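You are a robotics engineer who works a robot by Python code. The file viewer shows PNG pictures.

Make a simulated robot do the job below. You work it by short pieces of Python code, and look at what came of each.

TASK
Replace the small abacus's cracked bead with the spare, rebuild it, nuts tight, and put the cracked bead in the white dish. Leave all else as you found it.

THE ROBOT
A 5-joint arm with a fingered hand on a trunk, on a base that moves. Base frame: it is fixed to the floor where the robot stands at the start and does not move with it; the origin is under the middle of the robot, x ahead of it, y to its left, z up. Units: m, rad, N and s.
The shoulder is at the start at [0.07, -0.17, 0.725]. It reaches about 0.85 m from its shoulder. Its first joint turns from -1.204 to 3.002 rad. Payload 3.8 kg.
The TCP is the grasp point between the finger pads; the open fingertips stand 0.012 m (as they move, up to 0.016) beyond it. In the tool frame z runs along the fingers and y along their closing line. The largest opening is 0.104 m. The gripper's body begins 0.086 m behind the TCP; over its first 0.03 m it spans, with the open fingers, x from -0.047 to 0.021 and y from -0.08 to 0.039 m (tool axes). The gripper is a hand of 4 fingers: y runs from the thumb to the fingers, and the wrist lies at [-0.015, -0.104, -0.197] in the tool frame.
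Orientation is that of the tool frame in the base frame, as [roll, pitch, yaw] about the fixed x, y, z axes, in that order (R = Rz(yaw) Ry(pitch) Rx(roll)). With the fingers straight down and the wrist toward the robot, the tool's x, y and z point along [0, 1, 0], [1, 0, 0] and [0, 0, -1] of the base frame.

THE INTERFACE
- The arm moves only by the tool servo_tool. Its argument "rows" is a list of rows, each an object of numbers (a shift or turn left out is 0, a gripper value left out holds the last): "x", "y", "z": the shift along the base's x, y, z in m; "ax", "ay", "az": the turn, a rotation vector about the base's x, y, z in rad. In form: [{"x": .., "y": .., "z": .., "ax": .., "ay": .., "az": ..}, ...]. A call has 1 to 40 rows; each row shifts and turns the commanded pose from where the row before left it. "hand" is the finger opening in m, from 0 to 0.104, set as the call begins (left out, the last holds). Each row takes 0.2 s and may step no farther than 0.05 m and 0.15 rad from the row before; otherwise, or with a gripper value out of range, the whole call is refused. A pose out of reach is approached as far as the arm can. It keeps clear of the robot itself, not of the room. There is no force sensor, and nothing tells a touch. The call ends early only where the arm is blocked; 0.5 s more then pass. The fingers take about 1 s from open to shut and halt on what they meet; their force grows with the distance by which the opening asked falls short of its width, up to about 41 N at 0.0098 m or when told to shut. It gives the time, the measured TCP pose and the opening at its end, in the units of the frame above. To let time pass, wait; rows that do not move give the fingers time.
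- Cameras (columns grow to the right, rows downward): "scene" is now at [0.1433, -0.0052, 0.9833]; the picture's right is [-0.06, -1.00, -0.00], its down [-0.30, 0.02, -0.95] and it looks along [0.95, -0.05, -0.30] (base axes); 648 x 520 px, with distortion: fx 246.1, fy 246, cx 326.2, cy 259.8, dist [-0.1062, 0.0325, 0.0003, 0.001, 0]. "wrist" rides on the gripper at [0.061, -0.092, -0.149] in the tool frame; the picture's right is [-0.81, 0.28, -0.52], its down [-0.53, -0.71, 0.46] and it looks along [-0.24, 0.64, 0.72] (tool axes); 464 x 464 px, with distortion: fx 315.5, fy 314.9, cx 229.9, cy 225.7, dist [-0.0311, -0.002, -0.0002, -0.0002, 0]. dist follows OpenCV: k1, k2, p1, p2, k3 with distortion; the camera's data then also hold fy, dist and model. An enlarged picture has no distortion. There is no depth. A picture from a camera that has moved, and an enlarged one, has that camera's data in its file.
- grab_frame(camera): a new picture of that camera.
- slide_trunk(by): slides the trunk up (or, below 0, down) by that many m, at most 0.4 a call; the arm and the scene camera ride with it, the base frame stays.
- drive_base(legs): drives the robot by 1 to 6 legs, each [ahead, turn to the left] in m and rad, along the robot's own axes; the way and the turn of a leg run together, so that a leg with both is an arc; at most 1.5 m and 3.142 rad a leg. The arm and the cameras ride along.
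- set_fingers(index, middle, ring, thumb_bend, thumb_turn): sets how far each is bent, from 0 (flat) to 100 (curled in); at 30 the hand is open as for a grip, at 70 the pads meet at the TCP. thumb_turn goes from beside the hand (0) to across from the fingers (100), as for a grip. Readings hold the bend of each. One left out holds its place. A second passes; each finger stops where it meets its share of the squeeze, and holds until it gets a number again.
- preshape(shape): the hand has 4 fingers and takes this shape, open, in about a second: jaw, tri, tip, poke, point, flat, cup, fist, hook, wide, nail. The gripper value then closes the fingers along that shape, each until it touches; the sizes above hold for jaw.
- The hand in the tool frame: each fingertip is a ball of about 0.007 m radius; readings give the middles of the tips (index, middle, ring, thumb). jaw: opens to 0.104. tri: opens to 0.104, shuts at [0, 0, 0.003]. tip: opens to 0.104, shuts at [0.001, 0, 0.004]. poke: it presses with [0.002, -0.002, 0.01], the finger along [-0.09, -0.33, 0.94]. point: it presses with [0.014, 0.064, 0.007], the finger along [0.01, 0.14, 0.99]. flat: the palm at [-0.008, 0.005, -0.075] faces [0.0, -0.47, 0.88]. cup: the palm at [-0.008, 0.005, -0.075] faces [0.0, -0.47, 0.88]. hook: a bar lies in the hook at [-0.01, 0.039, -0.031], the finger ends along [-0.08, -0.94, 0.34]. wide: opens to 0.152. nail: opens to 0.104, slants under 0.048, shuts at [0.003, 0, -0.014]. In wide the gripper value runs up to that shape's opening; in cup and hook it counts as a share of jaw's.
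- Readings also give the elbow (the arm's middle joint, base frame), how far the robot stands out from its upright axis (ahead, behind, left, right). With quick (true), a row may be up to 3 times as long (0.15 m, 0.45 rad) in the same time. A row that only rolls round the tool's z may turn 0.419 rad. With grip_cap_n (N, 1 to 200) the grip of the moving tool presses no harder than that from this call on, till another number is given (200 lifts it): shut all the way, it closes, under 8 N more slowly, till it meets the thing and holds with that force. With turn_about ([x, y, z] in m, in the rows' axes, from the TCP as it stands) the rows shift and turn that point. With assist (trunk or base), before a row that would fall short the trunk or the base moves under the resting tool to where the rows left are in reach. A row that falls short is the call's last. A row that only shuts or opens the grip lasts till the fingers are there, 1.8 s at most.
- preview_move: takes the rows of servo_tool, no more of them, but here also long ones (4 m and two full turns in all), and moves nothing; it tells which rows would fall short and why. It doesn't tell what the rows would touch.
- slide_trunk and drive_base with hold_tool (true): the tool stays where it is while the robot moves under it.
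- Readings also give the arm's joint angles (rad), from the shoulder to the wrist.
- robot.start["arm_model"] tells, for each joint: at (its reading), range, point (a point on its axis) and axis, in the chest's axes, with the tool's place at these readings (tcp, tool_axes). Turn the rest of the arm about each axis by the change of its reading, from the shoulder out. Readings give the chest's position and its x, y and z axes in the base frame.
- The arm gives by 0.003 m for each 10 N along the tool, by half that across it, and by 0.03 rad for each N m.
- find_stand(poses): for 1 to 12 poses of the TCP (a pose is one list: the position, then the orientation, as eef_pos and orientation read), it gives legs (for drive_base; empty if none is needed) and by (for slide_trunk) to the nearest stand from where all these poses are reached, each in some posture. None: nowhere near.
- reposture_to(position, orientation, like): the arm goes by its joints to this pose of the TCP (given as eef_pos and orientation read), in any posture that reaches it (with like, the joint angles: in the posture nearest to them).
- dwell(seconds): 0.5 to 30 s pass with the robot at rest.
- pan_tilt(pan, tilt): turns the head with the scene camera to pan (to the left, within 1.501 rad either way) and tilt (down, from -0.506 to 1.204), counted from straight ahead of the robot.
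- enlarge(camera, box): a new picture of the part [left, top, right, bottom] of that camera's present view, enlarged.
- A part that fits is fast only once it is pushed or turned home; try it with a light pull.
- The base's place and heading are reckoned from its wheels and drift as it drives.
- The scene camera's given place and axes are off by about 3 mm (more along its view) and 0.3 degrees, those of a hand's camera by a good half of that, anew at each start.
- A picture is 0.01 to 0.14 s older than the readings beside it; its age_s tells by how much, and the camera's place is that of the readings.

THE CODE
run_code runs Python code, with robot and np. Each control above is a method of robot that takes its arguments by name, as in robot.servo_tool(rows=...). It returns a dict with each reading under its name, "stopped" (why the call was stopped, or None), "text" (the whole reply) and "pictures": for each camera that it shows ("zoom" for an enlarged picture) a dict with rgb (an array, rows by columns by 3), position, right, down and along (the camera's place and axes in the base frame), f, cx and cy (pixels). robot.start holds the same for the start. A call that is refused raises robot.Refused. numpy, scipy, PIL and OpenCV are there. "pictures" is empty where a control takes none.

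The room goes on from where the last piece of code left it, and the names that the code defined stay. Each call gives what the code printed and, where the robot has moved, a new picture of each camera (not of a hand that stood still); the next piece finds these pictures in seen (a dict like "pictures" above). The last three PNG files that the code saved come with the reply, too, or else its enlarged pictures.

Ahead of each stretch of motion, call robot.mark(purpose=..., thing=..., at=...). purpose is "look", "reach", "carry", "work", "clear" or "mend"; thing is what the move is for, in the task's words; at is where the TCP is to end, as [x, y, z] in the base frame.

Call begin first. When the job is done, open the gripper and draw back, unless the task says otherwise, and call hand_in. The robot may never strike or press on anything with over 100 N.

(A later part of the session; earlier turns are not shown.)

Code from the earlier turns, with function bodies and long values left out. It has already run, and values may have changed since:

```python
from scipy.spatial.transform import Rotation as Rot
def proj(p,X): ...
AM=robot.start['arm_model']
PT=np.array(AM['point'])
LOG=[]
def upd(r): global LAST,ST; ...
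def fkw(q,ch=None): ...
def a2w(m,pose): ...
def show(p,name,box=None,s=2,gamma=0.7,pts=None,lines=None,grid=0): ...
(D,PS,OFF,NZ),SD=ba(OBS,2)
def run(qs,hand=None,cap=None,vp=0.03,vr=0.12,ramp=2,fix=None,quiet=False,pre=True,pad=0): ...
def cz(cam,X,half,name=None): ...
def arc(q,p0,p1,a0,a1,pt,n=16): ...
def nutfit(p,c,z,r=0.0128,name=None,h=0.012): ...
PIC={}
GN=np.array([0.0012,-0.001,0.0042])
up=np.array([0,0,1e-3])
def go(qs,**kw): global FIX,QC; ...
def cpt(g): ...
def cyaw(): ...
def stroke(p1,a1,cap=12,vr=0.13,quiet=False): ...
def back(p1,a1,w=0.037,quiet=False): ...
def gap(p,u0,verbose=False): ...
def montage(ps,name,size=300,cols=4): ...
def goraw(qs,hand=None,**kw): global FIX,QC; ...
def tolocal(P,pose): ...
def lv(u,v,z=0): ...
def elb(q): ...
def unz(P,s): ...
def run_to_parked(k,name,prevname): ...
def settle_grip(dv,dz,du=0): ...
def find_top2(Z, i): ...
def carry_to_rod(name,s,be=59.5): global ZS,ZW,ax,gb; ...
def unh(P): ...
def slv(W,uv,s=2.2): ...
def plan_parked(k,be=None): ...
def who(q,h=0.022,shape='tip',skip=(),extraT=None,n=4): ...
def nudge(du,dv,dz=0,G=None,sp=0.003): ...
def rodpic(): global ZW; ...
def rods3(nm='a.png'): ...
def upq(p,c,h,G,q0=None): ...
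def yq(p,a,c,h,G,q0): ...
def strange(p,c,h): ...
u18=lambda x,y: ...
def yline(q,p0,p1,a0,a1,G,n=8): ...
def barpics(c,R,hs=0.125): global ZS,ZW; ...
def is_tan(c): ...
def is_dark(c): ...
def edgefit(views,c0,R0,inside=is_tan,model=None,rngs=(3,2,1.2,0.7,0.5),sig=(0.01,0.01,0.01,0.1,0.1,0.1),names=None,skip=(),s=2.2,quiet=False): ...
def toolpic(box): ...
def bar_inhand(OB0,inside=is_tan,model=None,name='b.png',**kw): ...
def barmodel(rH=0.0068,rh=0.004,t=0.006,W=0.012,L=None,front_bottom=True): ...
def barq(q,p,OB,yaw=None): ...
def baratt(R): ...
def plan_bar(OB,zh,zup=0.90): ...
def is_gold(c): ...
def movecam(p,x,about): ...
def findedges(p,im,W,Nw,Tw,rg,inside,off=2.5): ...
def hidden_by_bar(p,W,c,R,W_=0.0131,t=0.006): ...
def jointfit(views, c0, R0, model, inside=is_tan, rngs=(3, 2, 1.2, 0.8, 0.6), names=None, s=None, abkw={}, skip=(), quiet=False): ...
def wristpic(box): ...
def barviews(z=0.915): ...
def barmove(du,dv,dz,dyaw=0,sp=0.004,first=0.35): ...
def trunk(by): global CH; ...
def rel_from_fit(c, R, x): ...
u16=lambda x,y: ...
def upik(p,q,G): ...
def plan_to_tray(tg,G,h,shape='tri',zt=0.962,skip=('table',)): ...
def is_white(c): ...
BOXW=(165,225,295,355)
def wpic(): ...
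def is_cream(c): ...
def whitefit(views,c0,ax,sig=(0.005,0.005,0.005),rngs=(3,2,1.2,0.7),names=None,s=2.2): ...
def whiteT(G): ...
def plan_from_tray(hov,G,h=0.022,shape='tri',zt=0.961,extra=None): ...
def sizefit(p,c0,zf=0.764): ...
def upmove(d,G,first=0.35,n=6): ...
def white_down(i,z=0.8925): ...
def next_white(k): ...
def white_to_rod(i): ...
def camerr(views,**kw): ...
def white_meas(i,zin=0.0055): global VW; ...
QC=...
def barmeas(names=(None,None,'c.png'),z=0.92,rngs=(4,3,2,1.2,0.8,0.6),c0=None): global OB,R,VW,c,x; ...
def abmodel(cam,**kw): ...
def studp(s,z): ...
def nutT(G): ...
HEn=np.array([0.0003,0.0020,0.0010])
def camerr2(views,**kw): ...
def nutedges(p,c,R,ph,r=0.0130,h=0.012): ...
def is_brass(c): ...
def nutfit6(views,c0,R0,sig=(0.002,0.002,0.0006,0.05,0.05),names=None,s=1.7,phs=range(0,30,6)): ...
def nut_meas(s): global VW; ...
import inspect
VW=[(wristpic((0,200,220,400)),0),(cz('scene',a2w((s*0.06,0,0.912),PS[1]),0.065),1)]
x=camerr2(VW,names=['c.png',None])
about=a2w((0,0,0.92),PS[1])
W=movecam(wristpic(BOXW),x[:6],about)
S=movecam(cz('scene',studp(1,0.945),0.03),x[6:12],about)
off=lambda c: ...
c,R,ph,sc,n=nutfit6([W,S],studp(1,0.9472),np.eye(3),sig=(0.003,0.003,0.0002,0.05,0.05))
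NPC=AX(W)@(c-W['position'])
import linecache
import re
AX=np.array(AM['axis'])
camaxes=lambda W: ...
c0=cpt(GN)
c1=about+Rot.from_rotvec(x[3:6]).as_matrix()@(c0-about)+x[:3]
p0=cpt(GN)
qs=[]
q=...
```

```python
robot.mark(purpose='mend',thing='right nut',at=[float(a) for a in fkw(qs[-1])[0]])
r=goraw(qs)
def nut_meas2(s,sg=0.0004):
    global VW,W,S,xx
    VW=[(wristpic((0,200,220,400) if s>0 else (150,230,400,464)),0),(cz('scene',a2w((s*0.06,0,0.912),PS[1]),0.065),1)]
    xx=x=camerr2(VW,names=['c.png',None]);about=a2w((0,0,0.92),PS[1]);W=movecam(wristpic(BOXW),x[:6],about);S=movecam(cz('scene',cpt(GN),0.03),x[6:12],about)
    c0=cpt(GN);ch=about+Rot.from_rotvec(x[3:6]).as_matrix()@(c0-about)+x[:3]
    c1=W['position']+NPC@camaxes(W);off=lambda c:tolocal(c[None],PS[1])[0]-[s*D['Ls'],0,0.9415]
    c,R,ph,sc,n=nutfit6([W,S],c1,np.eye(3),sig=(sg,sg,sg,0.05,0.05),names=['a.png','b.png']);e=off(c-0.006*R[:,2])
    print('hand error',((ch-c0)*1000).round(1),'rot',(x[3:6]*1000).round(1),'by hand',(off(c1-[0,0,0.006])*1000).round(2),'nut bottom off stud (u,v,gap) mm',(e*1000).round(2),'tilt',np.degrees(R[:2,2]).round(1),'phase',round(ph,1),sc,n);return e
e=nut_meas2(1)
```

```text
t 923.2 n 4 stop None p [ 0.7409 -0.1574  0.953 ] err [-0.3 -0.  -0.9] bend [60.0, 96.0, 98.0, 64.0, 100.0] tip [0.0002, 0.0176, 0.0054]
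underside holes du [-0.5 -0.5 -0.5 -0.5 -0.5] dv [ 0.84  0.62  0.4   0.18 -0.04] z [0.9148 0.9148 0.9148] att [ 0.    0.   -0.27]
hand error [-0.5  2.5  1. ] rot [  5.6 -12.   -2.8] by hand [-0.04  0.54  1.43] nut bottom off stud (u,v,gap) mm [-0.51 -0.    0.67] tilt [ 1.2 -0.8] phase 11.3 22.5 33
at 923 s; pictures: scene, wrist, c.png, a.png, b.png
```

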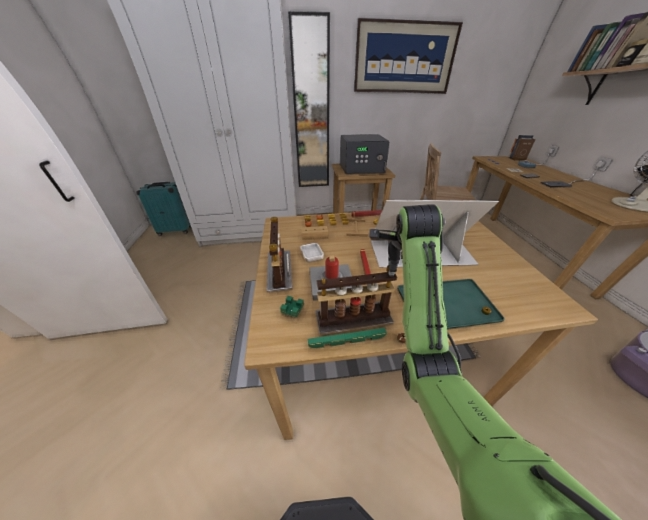

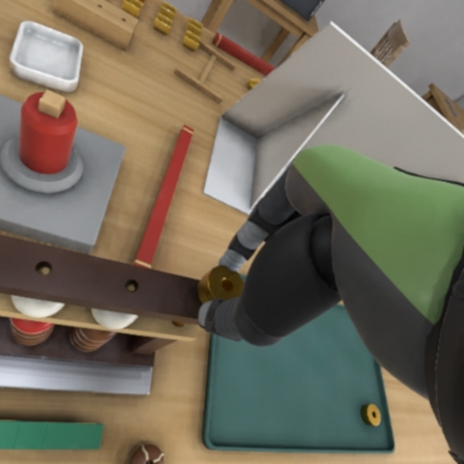

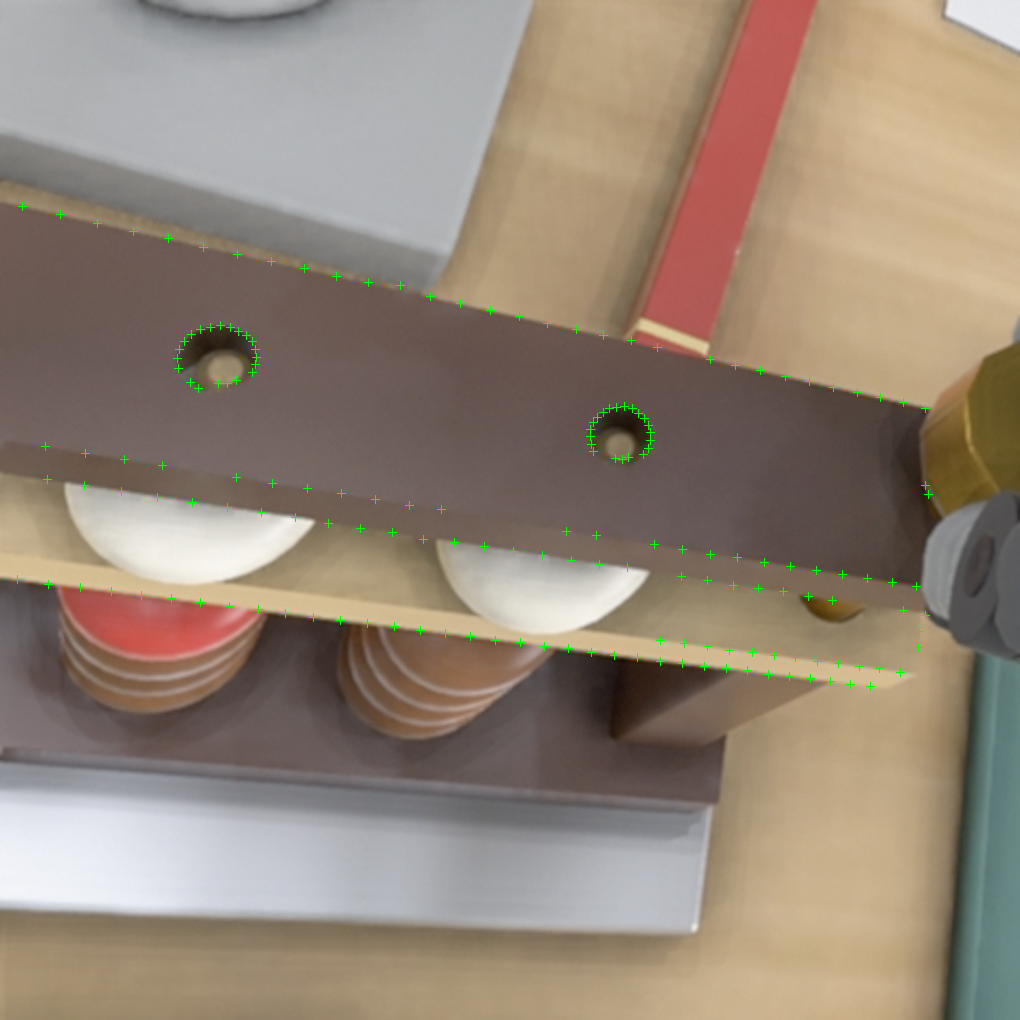

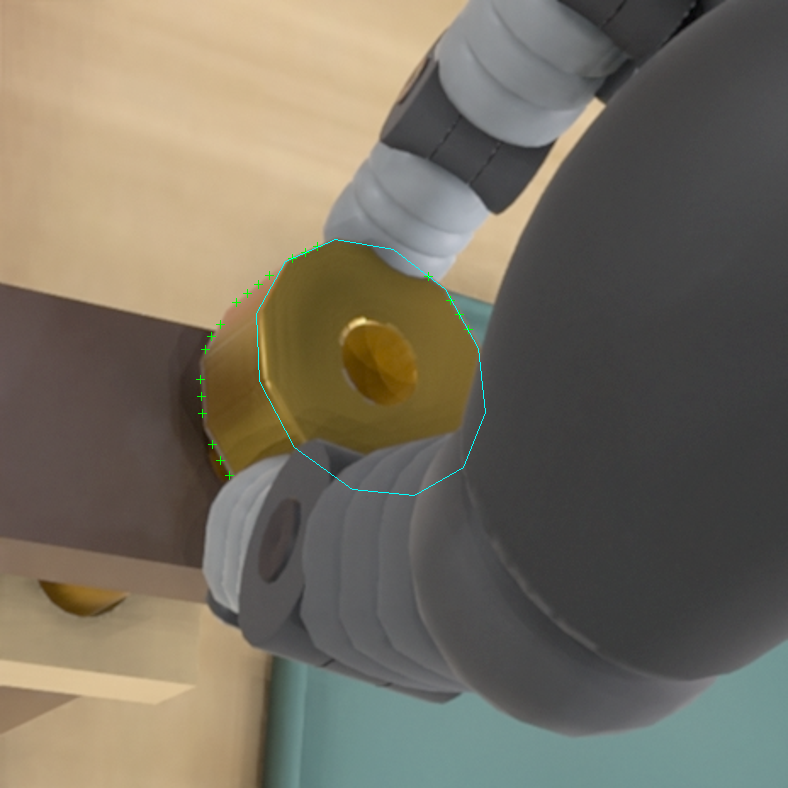

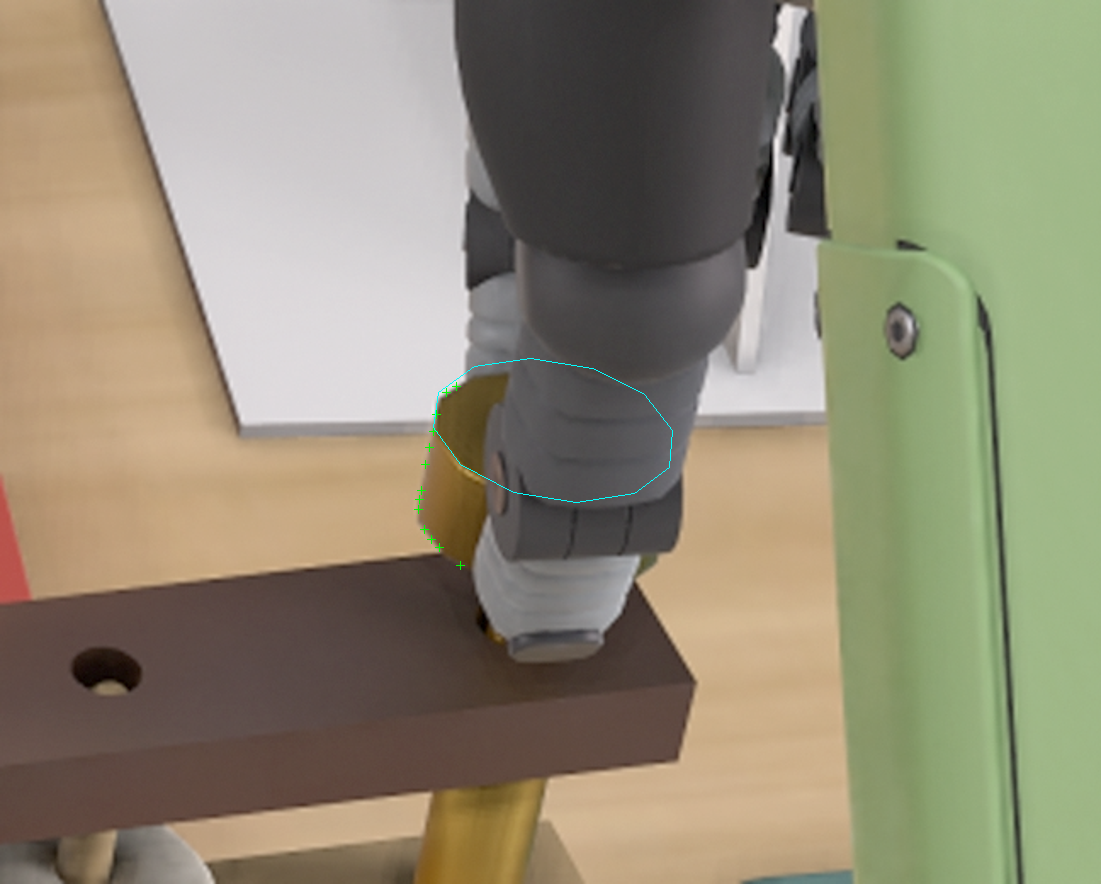

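```python
qs=upmove(lv(0.0,-0.0004,-0.004),GN,n=4)
robot.mark(purpose='carry',thing='right nut',at=[float(a) for a in fkw(qs[-1])[0]])
r=goraw(qs)
e=nut_meas2(1)
```

```text
t 924.3 n 4 stop None p [ 0.7398 -0.1585  0.9494] err [-1.  -1.2 -0.5] bend [60.0, 96.0, 98.0, 64.0, 100.0] tip [0.0002, 0.0176, 0.0054]
underside holes du [-0.5 -0.5 -0.5 -0.5 -0.5] dv [ 0.84  0.62  0.4   0.18 -0.04] z [0.9148 0.9148 0.9148] att [ 0.    0.   -0.27]
hand error [-1.7  2.8  2.9] rot [-22.7 -10.  -11.5] by hand [-0.16 -1.07 -0.64] nut bottom off stud (u,v,gap) mm [-0.44 -1.66 -1.42] tilt [2.  0.6] phase 10.1 20.2 29
at 924 s; pictures: scene, wrist, c.png, a.png, b.png
```

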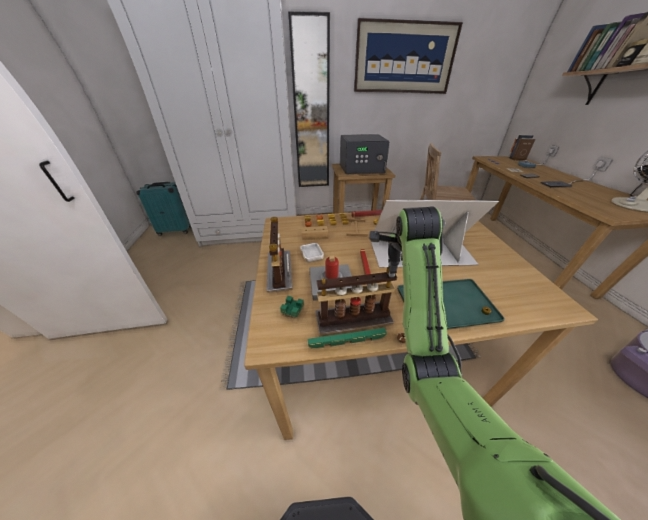

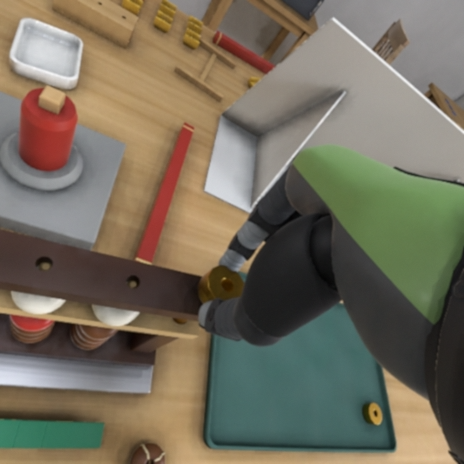

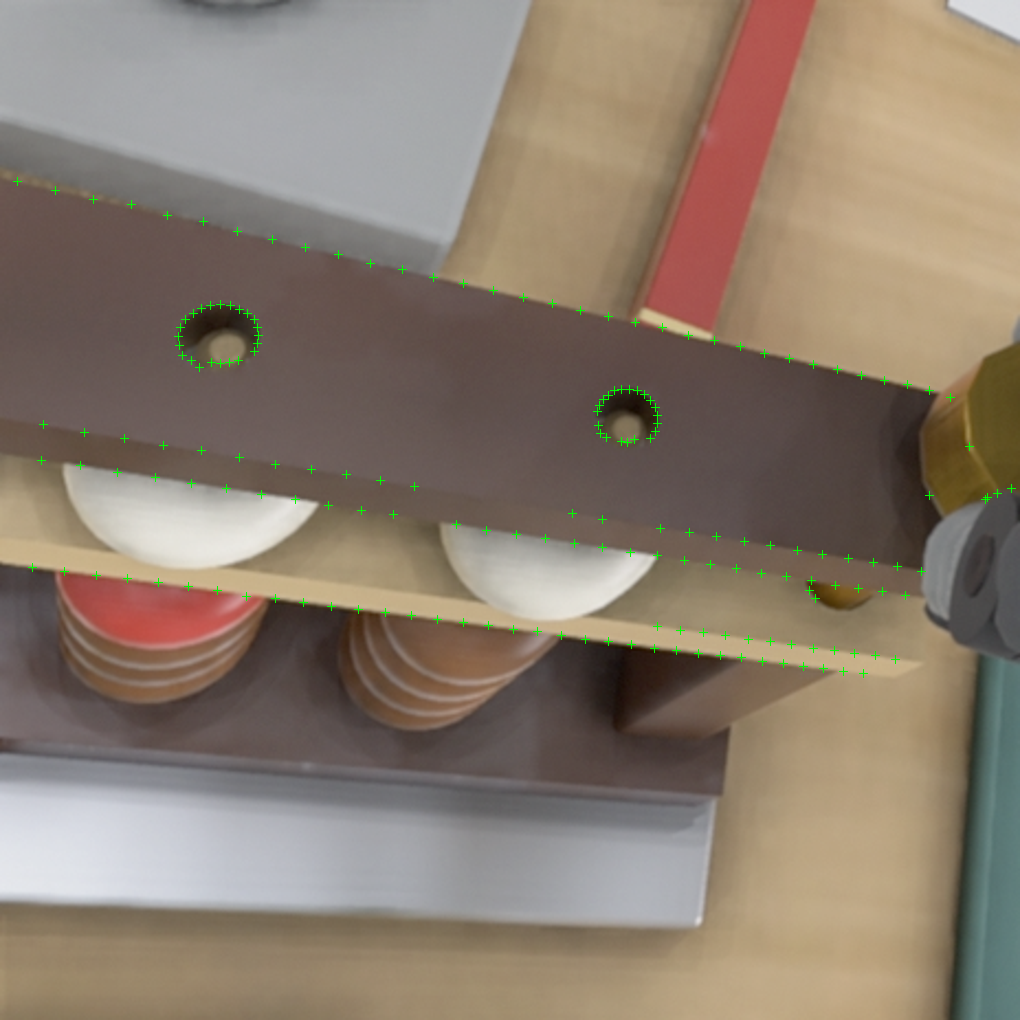

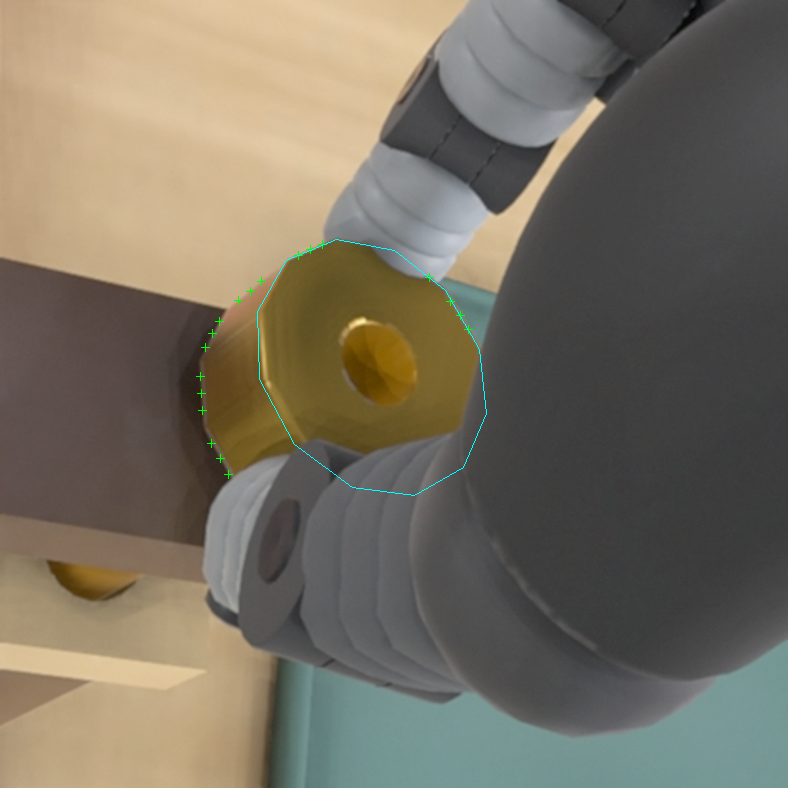

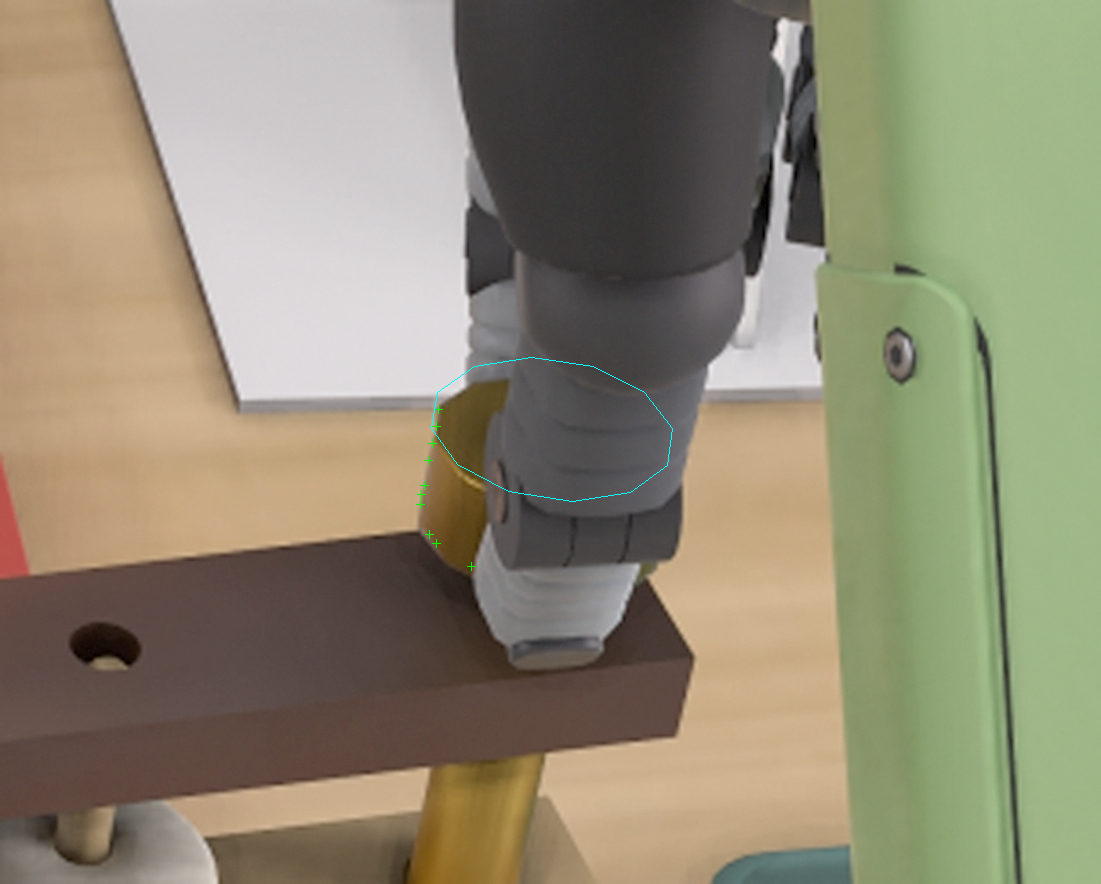

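```python
qs=upmove(lv(0.0,0.0004,-0.0062),GN,n=5)
robot.mark(purpose='carry',thing='right nut',at=[float(a) for a in fkw(qs[-1])[0]])
r=goraw(qs)
e=nut_meas2(1)
print(cpt(GN),studp(1,0.94))
```

```text
t 925.6 n 5 stop None p [ 0.7407 -0.1573  0.9437] err [-0.5  0.1  0. ] bend [61.0, 96.0, 98.0, 64.0, 100.0] tip [-0.0003, 0.0181, 0.0047]
underside holes du [-0.5 -0.5 -0.5 -0.5 -0.5] dv [ 0.84  0.62  0.4   0.18 -0.04] z [0.9148 0.9148 0.9148] att [ 0.    0.   -0.27]
hand error [-1.9  2.9  3.8] rot [-17.6 -12.3  -9.6] by hand [-0.2  -0.91 -5.9 ] nut bottom off stud (u,v,gap) mm [-0.73 -1.58 -6.28] tilt [ 0.2 -2.2] phase 10.7 14.9 22
[ 0.7408 -0.1559  0.9395] [ 0.7412 -0.1557  0.94  ]
at 926 s; pictures: scene, wrist, c.png, a.png, b.png
```

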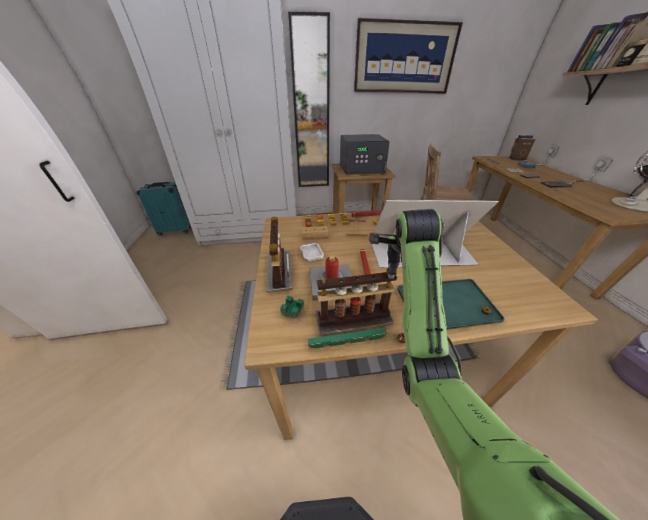

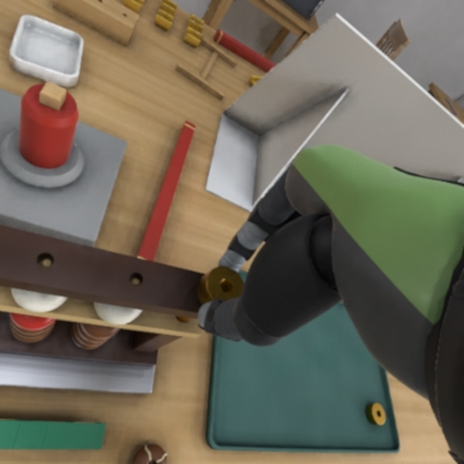

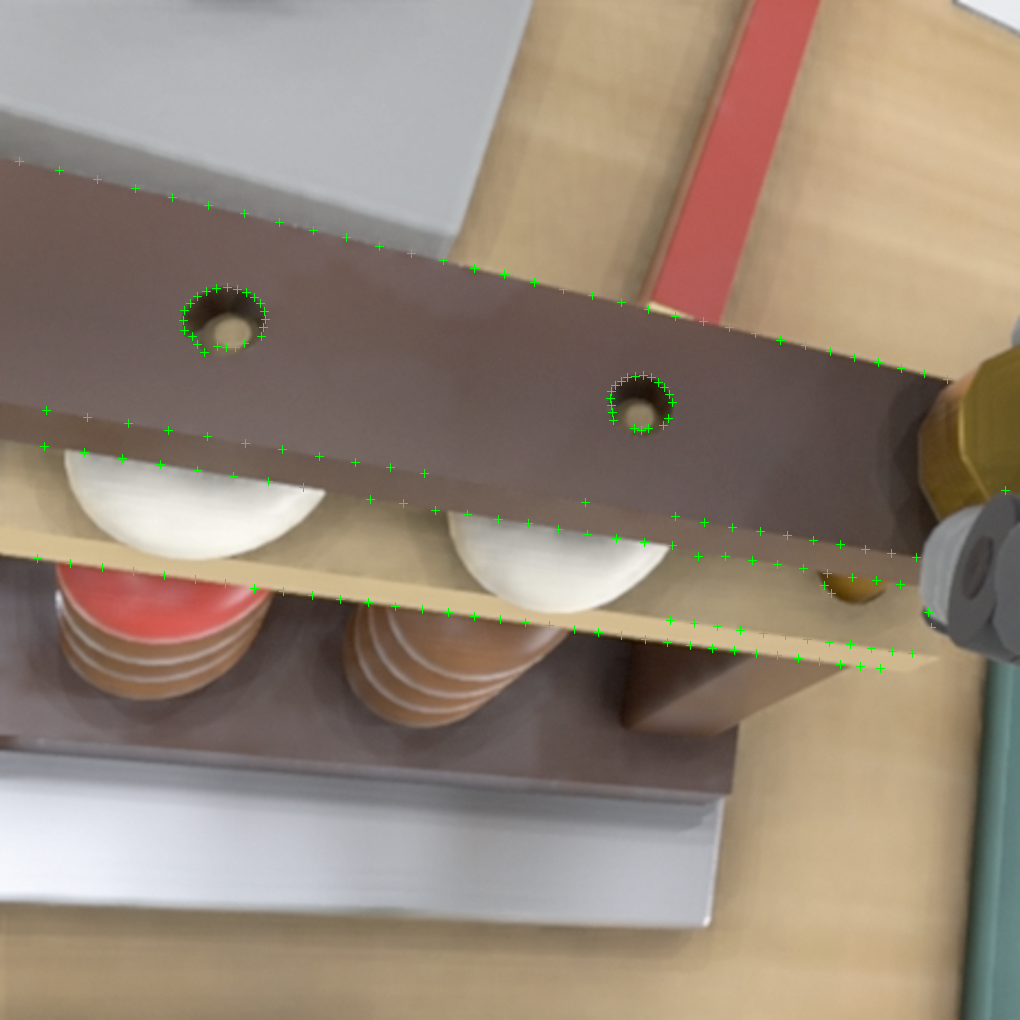

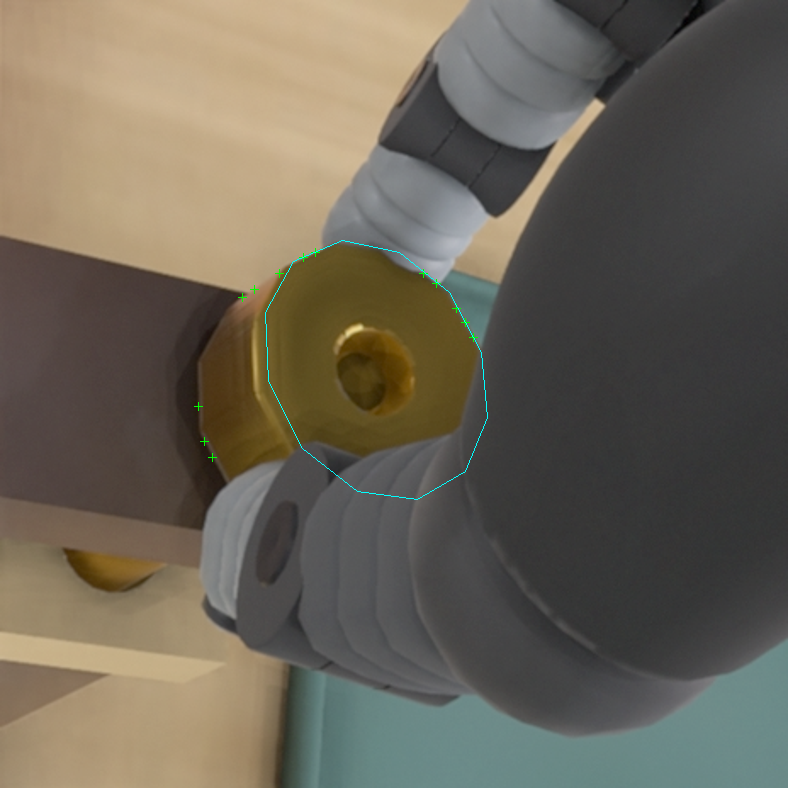

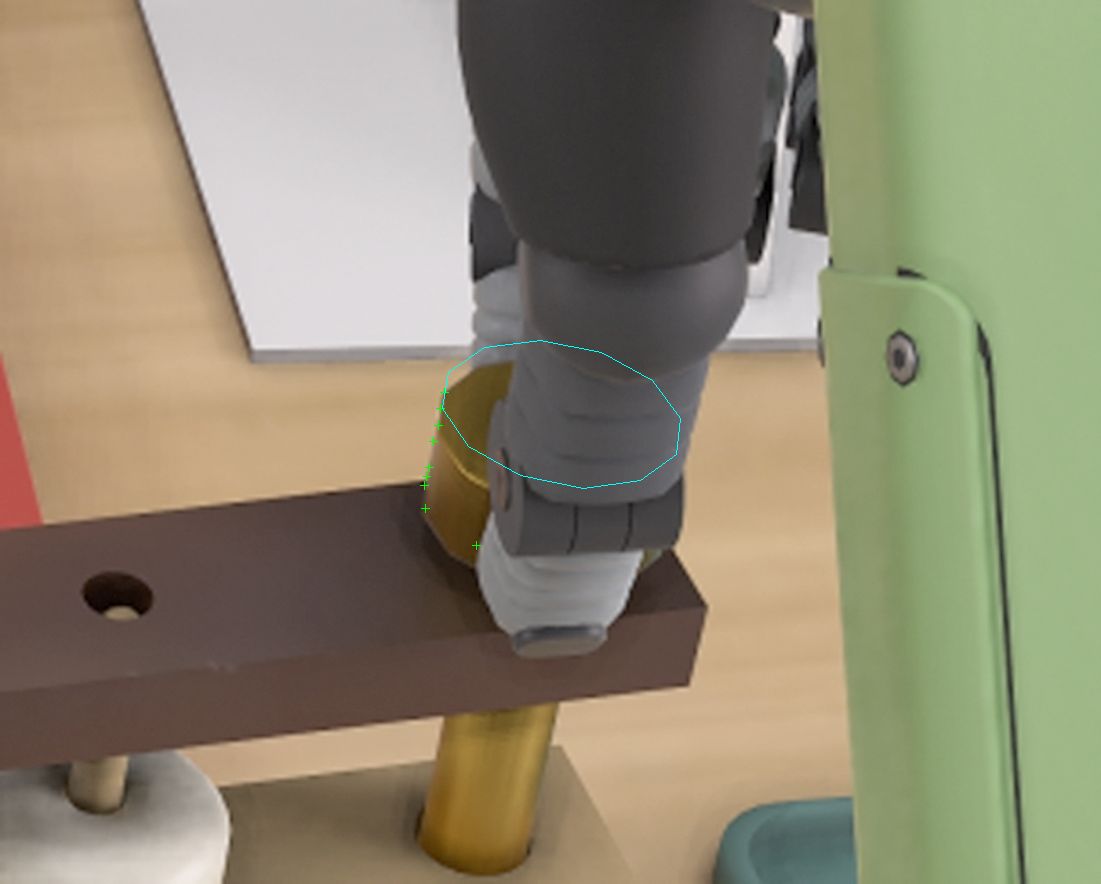

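```python
print(LAST['fingertips'])
pR=studp(1,D['zb']+0.008)-HEn;print(pR)
P,R=fkw(QC);pa=np.r_[pR[:2],cpt(GN)[2]];G1=R.T@(pa-P);print(G1)
qs=arc(QC,pa,pa-[0,0,0.0007],cyaw(),-54,G1)
robot.mark(purpose='work',thing='right nut',at=[float(a) for a in fkw(qs[-1])[0]])
r=go(qs,vr=0.13,ramp=1,hand=0,grip_cap_n=5) if False else None
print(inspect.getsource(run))
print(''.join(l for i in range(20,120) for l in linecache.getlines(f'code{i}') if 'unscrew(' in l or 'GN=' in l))
```

```text
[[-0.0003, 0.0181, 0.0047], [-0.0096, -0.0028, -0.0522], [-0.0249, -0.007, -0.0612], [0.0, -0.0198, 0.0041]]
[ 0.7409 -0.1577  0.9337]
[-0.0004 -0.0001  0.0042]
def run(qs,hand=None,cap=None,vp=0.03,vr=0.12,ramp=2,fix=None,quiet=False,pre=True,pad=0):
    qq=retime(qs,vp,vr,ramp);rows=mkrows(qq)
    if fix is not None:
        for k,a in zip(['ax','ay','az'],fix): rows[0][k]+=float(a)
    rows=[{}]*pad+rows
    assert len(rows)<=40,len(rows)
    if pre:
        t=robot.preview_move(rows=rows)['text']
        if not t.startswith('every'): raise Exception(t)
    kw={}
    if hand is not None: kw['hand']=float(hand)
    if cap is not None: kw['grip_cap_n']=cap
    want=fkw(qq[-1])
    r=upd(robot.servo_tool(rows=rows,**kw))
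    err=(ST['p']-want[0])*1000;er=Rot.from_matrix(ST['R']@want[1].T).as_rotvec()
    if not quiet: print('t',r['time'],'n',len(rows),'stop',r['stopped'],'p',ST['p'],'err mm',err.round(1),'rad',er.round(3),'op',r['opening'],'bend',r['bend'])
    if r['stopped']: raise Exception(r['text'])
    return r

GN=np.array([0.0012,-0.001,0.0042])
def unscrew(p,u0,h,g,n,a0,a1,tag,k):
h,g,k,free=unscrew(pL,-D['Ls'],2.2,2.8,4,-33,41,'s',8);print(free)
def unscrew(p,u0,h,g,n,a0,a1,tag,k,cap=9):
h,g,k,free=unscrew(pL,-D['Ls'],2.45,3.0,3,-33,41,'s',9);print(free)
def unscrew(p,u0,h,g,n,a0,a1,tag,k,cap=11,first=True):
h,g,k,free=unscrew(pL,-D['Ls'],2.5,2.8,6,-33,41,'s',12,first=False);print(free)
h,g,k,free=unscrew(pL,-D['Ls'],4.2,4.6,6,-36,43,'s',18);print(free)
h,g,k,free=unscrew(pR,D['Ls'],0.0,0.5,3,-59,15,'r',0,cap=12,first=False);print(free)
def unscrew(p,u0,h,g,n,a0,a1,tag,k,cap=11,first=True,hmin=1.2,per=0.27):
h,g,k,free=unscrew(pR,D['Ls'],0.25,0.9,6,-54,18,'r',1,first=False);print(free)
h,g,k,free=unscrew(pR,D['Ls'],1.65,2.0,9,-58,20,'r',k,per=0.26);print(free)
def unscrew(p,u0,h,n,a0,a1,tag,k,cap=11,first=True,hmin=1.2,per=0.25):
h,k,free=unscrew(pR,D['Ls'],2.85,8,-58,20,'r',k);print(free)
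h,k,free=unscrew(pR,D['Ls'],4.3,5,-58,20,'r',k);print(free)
at 926 s; pictures: none, as the robot has not moved
```

```python
r=go(qs,vr=0.13,ramp=1,cap=5)
print(r['fingertips'])
B=cz('wrist',studp(1,0.94),0.03,'a.png');S_=cz('scene',studp(1,0.935),0.03,'b.png')
print(gap(B,D['Ls']),nutfit(B,studp(1,0.94),D['zn']+0.0057))
```

```text
t 927.2 n 6 stop None p [ 0.7387 -0.1589  0.9437] err mm [-1.4 -0.5  0.8] rad [-0.002 -0.005  0.003] op 0.0168 bend [61.0, 100.0, 100.0, 63.0, 100.0]
[[0.001, 0.0165, 0.0038], [-0.0093, -0.0022, -0.0574], [-0.0245, -0.0055, -0.0643], [0.0011, -0.018, 0.0034]]
25.96 {'c': array([ 0.7393, -0.156 ]), 'z': 0.9467, 'ph': 19.8, 'r': 0.01311, 'top': [(264, 20), (254, 19), (251, 20), (246, 23), (240, 23)]}
at 927 s; pictures: scene, wrist, a.png, b.png
```

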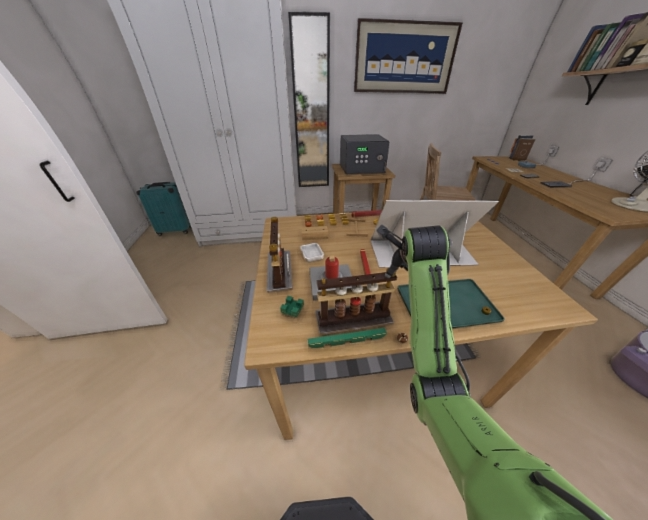

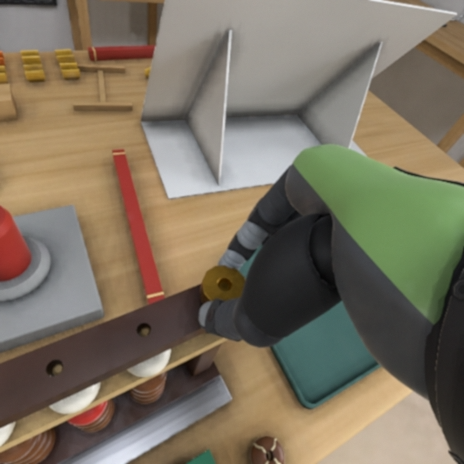

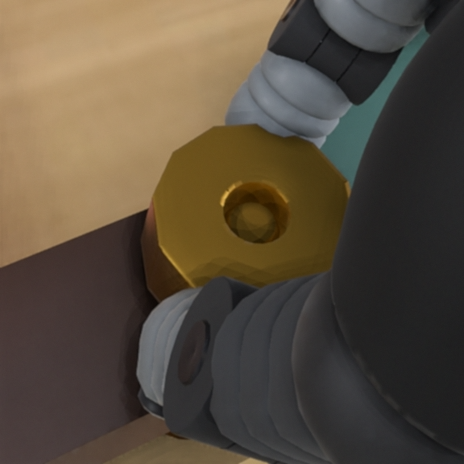

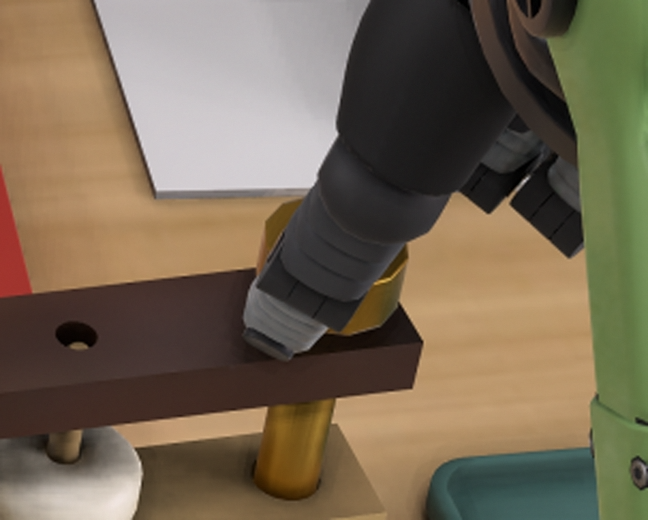

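```python
print(up, LOG[-1].keys() if isinstance(LOG[-1],dict) else None)
def screw(p,u0,h,n,a0,a1,tag,k,cap=6,hmin=1.2,per=0.245,first=True):
    ms=[];odd=False
    for i in range(n):
        k+=1;hh=max(h-0.7,hmin)
        if i>0 or first: back(p+hh*up,a0,quiet=True)
        B=cz('wrist',p+h*up,0.03);PIC[f'{tag}{k}start']=B;ms.append(B);g2=gap(B,u0);ph=nutfit(B,p+HEn,D['zn']+h*1e-3)['ph']
        if not abs(g2-h-0.4)<1.6: print('gap',g2,'h',h,'phase',ph);odd=True;k-=1;break
        o=stroke(p+max(hh-0.5,hmin)*up,a1,cap=cap,quiet=True);bd=[(L['bend'][0],L['bend'][3]) for L in LOG[-2:]]
        print(k,o,'h',round(h,2),'gap',g2,'phase',ph,'t',LAST['time'],bd,'tipx',[(L['tips'][0][0],L['tips'][3][0]) for L in LOG[-2:]],'err',((ST['p']-fkw(QC)[0])*1e3).round(1))
        h=max(0,h-per)
        if min(o)<0.014 or abs(bd[0][0]-bd[0][1])>6: odd=True;break
    montage(ms,'a.png',size=300,cols=4);return h,k,odd
robot.mark(purpose='work',thing='right nut',at=[float(a) for a in pR+[0,0,0.009]])
h,k,odd=screw(pR,D['Ls'],5.6,3,16,-55,'tr',0);print(h,k,odd)
```

```text
[0.    0.    0.001] dict_keys(['p', 'R', 'q', 'c', 'Rc', 'bend', 'tips', 'shape', 'op', 't'])
1 (0.0227, 0.0215) h 5.6 gap 5.06 phase 17.6 t 936.2 [(62.0, 60.0), (63.0, 60.0)] tipx [(0.0002, -0.0003), (0.0006, 0.0008)] err [-1.  0. -0.]
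2 (0.02, 0.0197) h 5.35 gap 4.96 phase 29.4 t 945.1 [(62.0, 61.0), (61.0, 61.0)] tipx [(-0.0001, 0.0004), (-0.0003, 0.0012)] err [ 0.   0.6 -0.1]
3 (0.0214, 0.02) h 5.11 gap 4.41 phase 14.6 t 953.9 [(62.0, 60.0), (62.0, 60.0)] tipx [(0.0005, -0.0006), (0.0005, 0.0012)] err [-0.7 -0.4 -0.1]
4.864999999999999 3 False
at 954 s; pictures: scene, wrist, a.png
```

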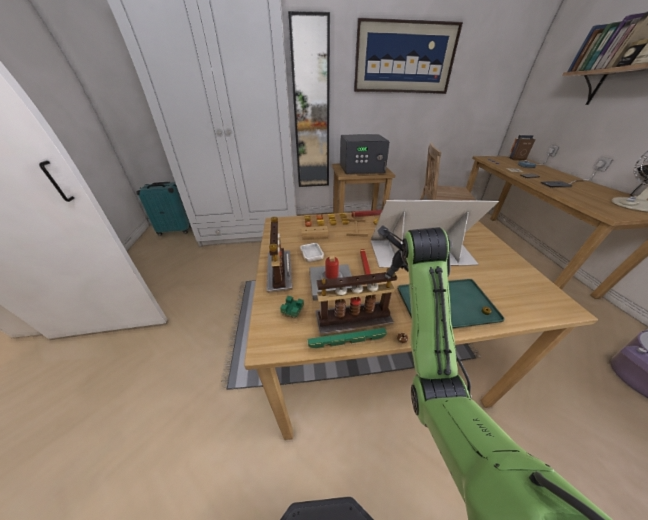

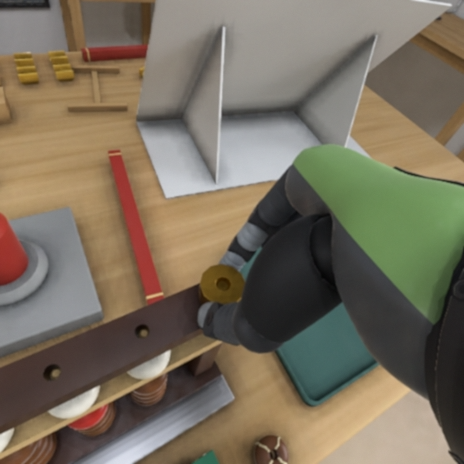

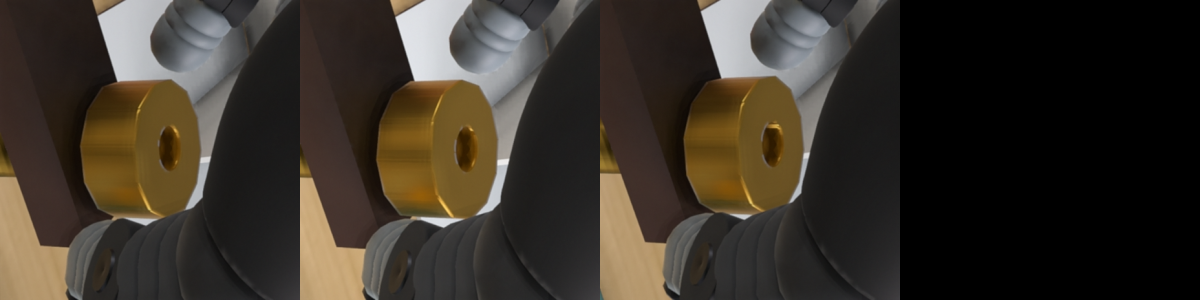

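```python
def screw(p,u0,h,n,a0,a1,tag,k,cap=8,hmin=1.2,per=0.245,first=True):
    ms=[];odd=False;out=[]
    for i in range(n):
        k+=1;hh=max(h-0.7,hmin)
        if i>0 or first: back(p+hh*up,a0,quiet=True)
        B=cz('wrist',p+h*up,0.03);PIC[f'{tag}{k}start']=B;ms.append(B);g2=gap(B,u0)
        if not abs(g2-h-0.4)<1.6: print('gap',g2,'h',h);odd=True;k-=1;break
        o=stroke(p+max(hh-0.5,hmin)*up,a1,cap=cap,quiet=True);bd=[(L['bend'][0],L['bend'][3]) for L in LOG[-2:]]
        out.append((B,h,(k,o,'h',round(h,2),'gap',g2,'t',LAST['time'],bd,'tipx',[(L['tips'][0][0],L['tips'][3][0]) for L in LOG[-2:]],'err',((ST['p']-fkw(QC)[0])*1e3).round(1))))
        h=max(0,h-per)
        if min(o)<0.014 or abs(bd[0][0]-bd[0][1])>6: odd=True;break
    for B,h_,t in out: print(*t,'phase',nutfit(B,p+HEn,D['zn']+h_*1e-3)['ph'])
    montage(ms,'a.png',size=300,cols=4);return h,k,odd
robot.mark(purpose='work',thing='right nut',at=[float(a) for a in pR+[0,0,0.007]])
h,k,odd=screw(pR,D['Ls'],3.9,8,17,-56,'tr',k);print(h,k,odd)
```

```text
4 (0.0196, 0.0234) h 3.9 gap 4.41 t 963.2 [(62.0, 61.0), (63.0, 60.0)] tipx [(0.0003, -0.0003), (0.0011, 0.0002)] err [-1.3 -0.6 -1.3] phase 27.3
5 (0.0214, 0.0188) h 3.65 gap 4.21 t 972.5 [(63.0, 60.0), (61.0, 62.0)] tipx [(0.0018, 0.0012), (0.0015, -0.0019)] err [0.2 0.2 0.4] phase 10.1
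6 (0.0205, 0.0201) h 3.41 gap 4.61 t 981.3 [(62.0, 61.0), (61.0, 61.0)] tipx [(0.0006, -0.0001), (0.001, 0.0001)] err [0.4 0.7 1.3] phase 13.3
7 (0.0214, 0.0214) h 3.16 gap 5.01 t 991.1 [(63.0, 61.0), (63.0, 62.0)] tipx [(0.0002, -0.0004), (0.0002, 0.0004)] err [-1.6  0.2  0.6] phase 3.4
8 (0.0232, 0.022) h 2.92 gap 4.61 t 1000.6 [(62.0, 59.0), (62.0, 61.0)] tipx [(-0.0004, -0.0001), (0.0005, 0.0)] err [-0.1  1.4  1. ] phase 27.9
9 (0.0238, 0.0222) h 2.67 gap 4.61 t 1010.7 [(63.0, 60.0), (62.0, 62.0)] tipx [(0.0011, -0.0005), (0.0012, 0.0)] err [0.1 1.6 0.9] phase 17.6
10 (0.0249, 0.0218) h 2.43 gap 3.91 t 1020.0 [(63.0, 59.0), (62.0, 60.0)] tipx [(0.0004, 0.0001), (0.0008, 0.0015)] err [-0.8  1.2  1.4] phase 17.5
11 (0.023, 0.0191) h 2.18 gap 3.61 t 1029.1 [(63.0, 60.0), (61.0, 62.0)] tipx [(-0.0001, 0.0002), (-0.0001, -0.0007)] err [-0.5  2.1  0.8] phase 9.2
1.939999999999999 11 False
at 1029 s; pictures: scene, wrist, a.png
```

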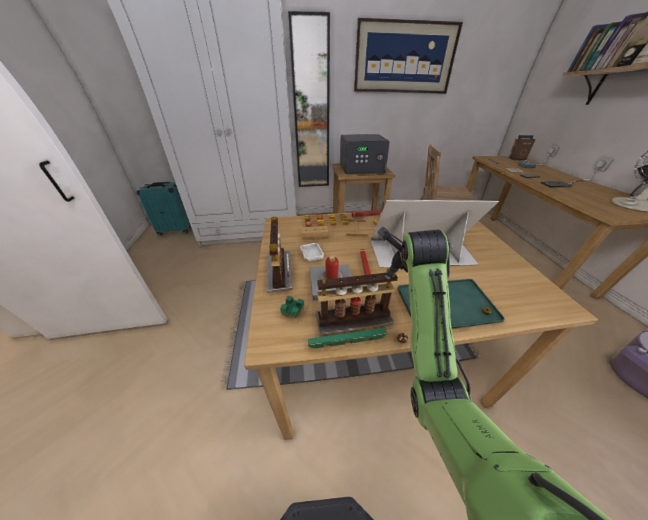

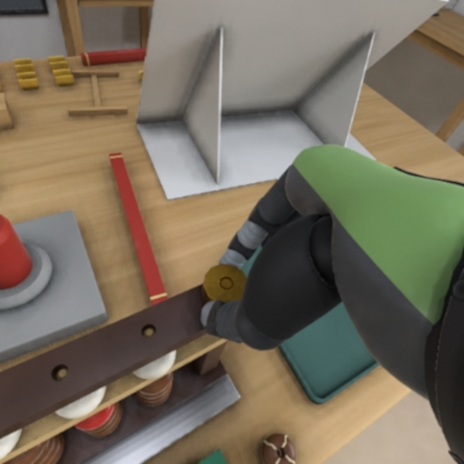

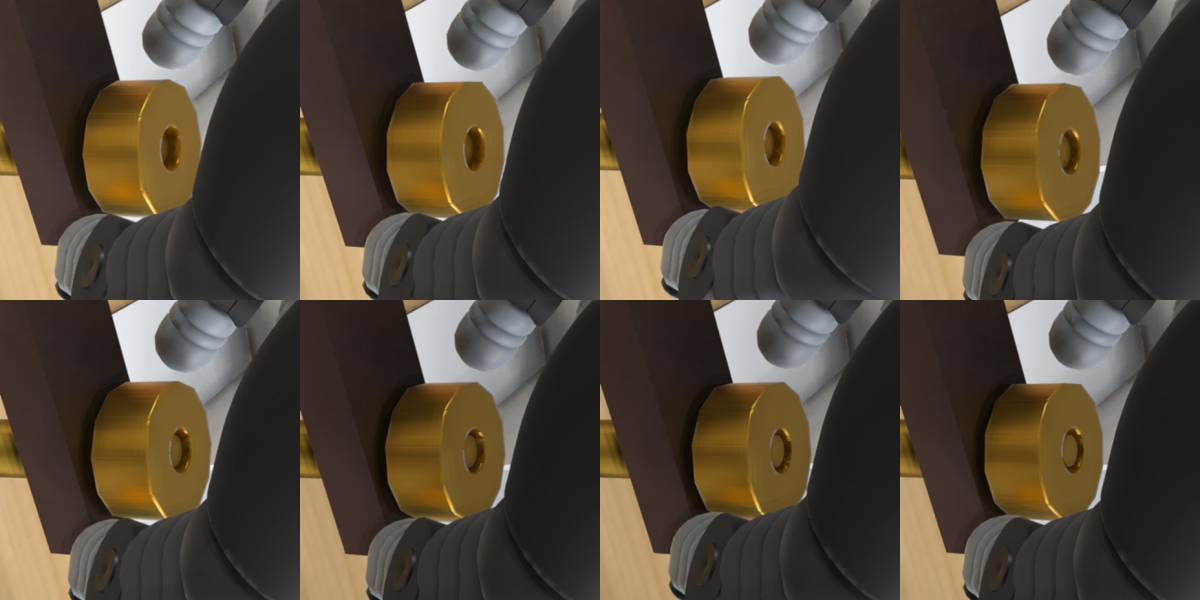

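```python
S1=cz('scene',a2w((0,0,0.87),PS[1]),0.14);
L=lambda pts:proj(S1,np.array([a2w(p,PS[1]) for p in pts]))
def rect(l,w,z): return [(-l,-w,z),(l,-w,z),(l,w,z),(-l,w,z),(-l,-w,z)]
show(S1,'a.png',None,2,lines=[L(rect(D['Lb'],D['Wb'],D['zb'])),L(rect(D['Lp'],D['Wp'],D['zp'])),L(rect(D['Lw'],D['Ww'],D['zw']))])
S2=cz('scene',studp(1,0.93),0.03);show(S2,'b.png',None,1.5,lines=[proj(S2,np.array([a2w(p,PS[1]) for p in rect(D['Lb'],D['Wb'],D['zb'])]))])
B=cz('wrist',studp(1,0.935),0.03);show(B,'c.png',None,2)
```

```text
at 1029 s; pictures: a.png, b.png, c.png
```

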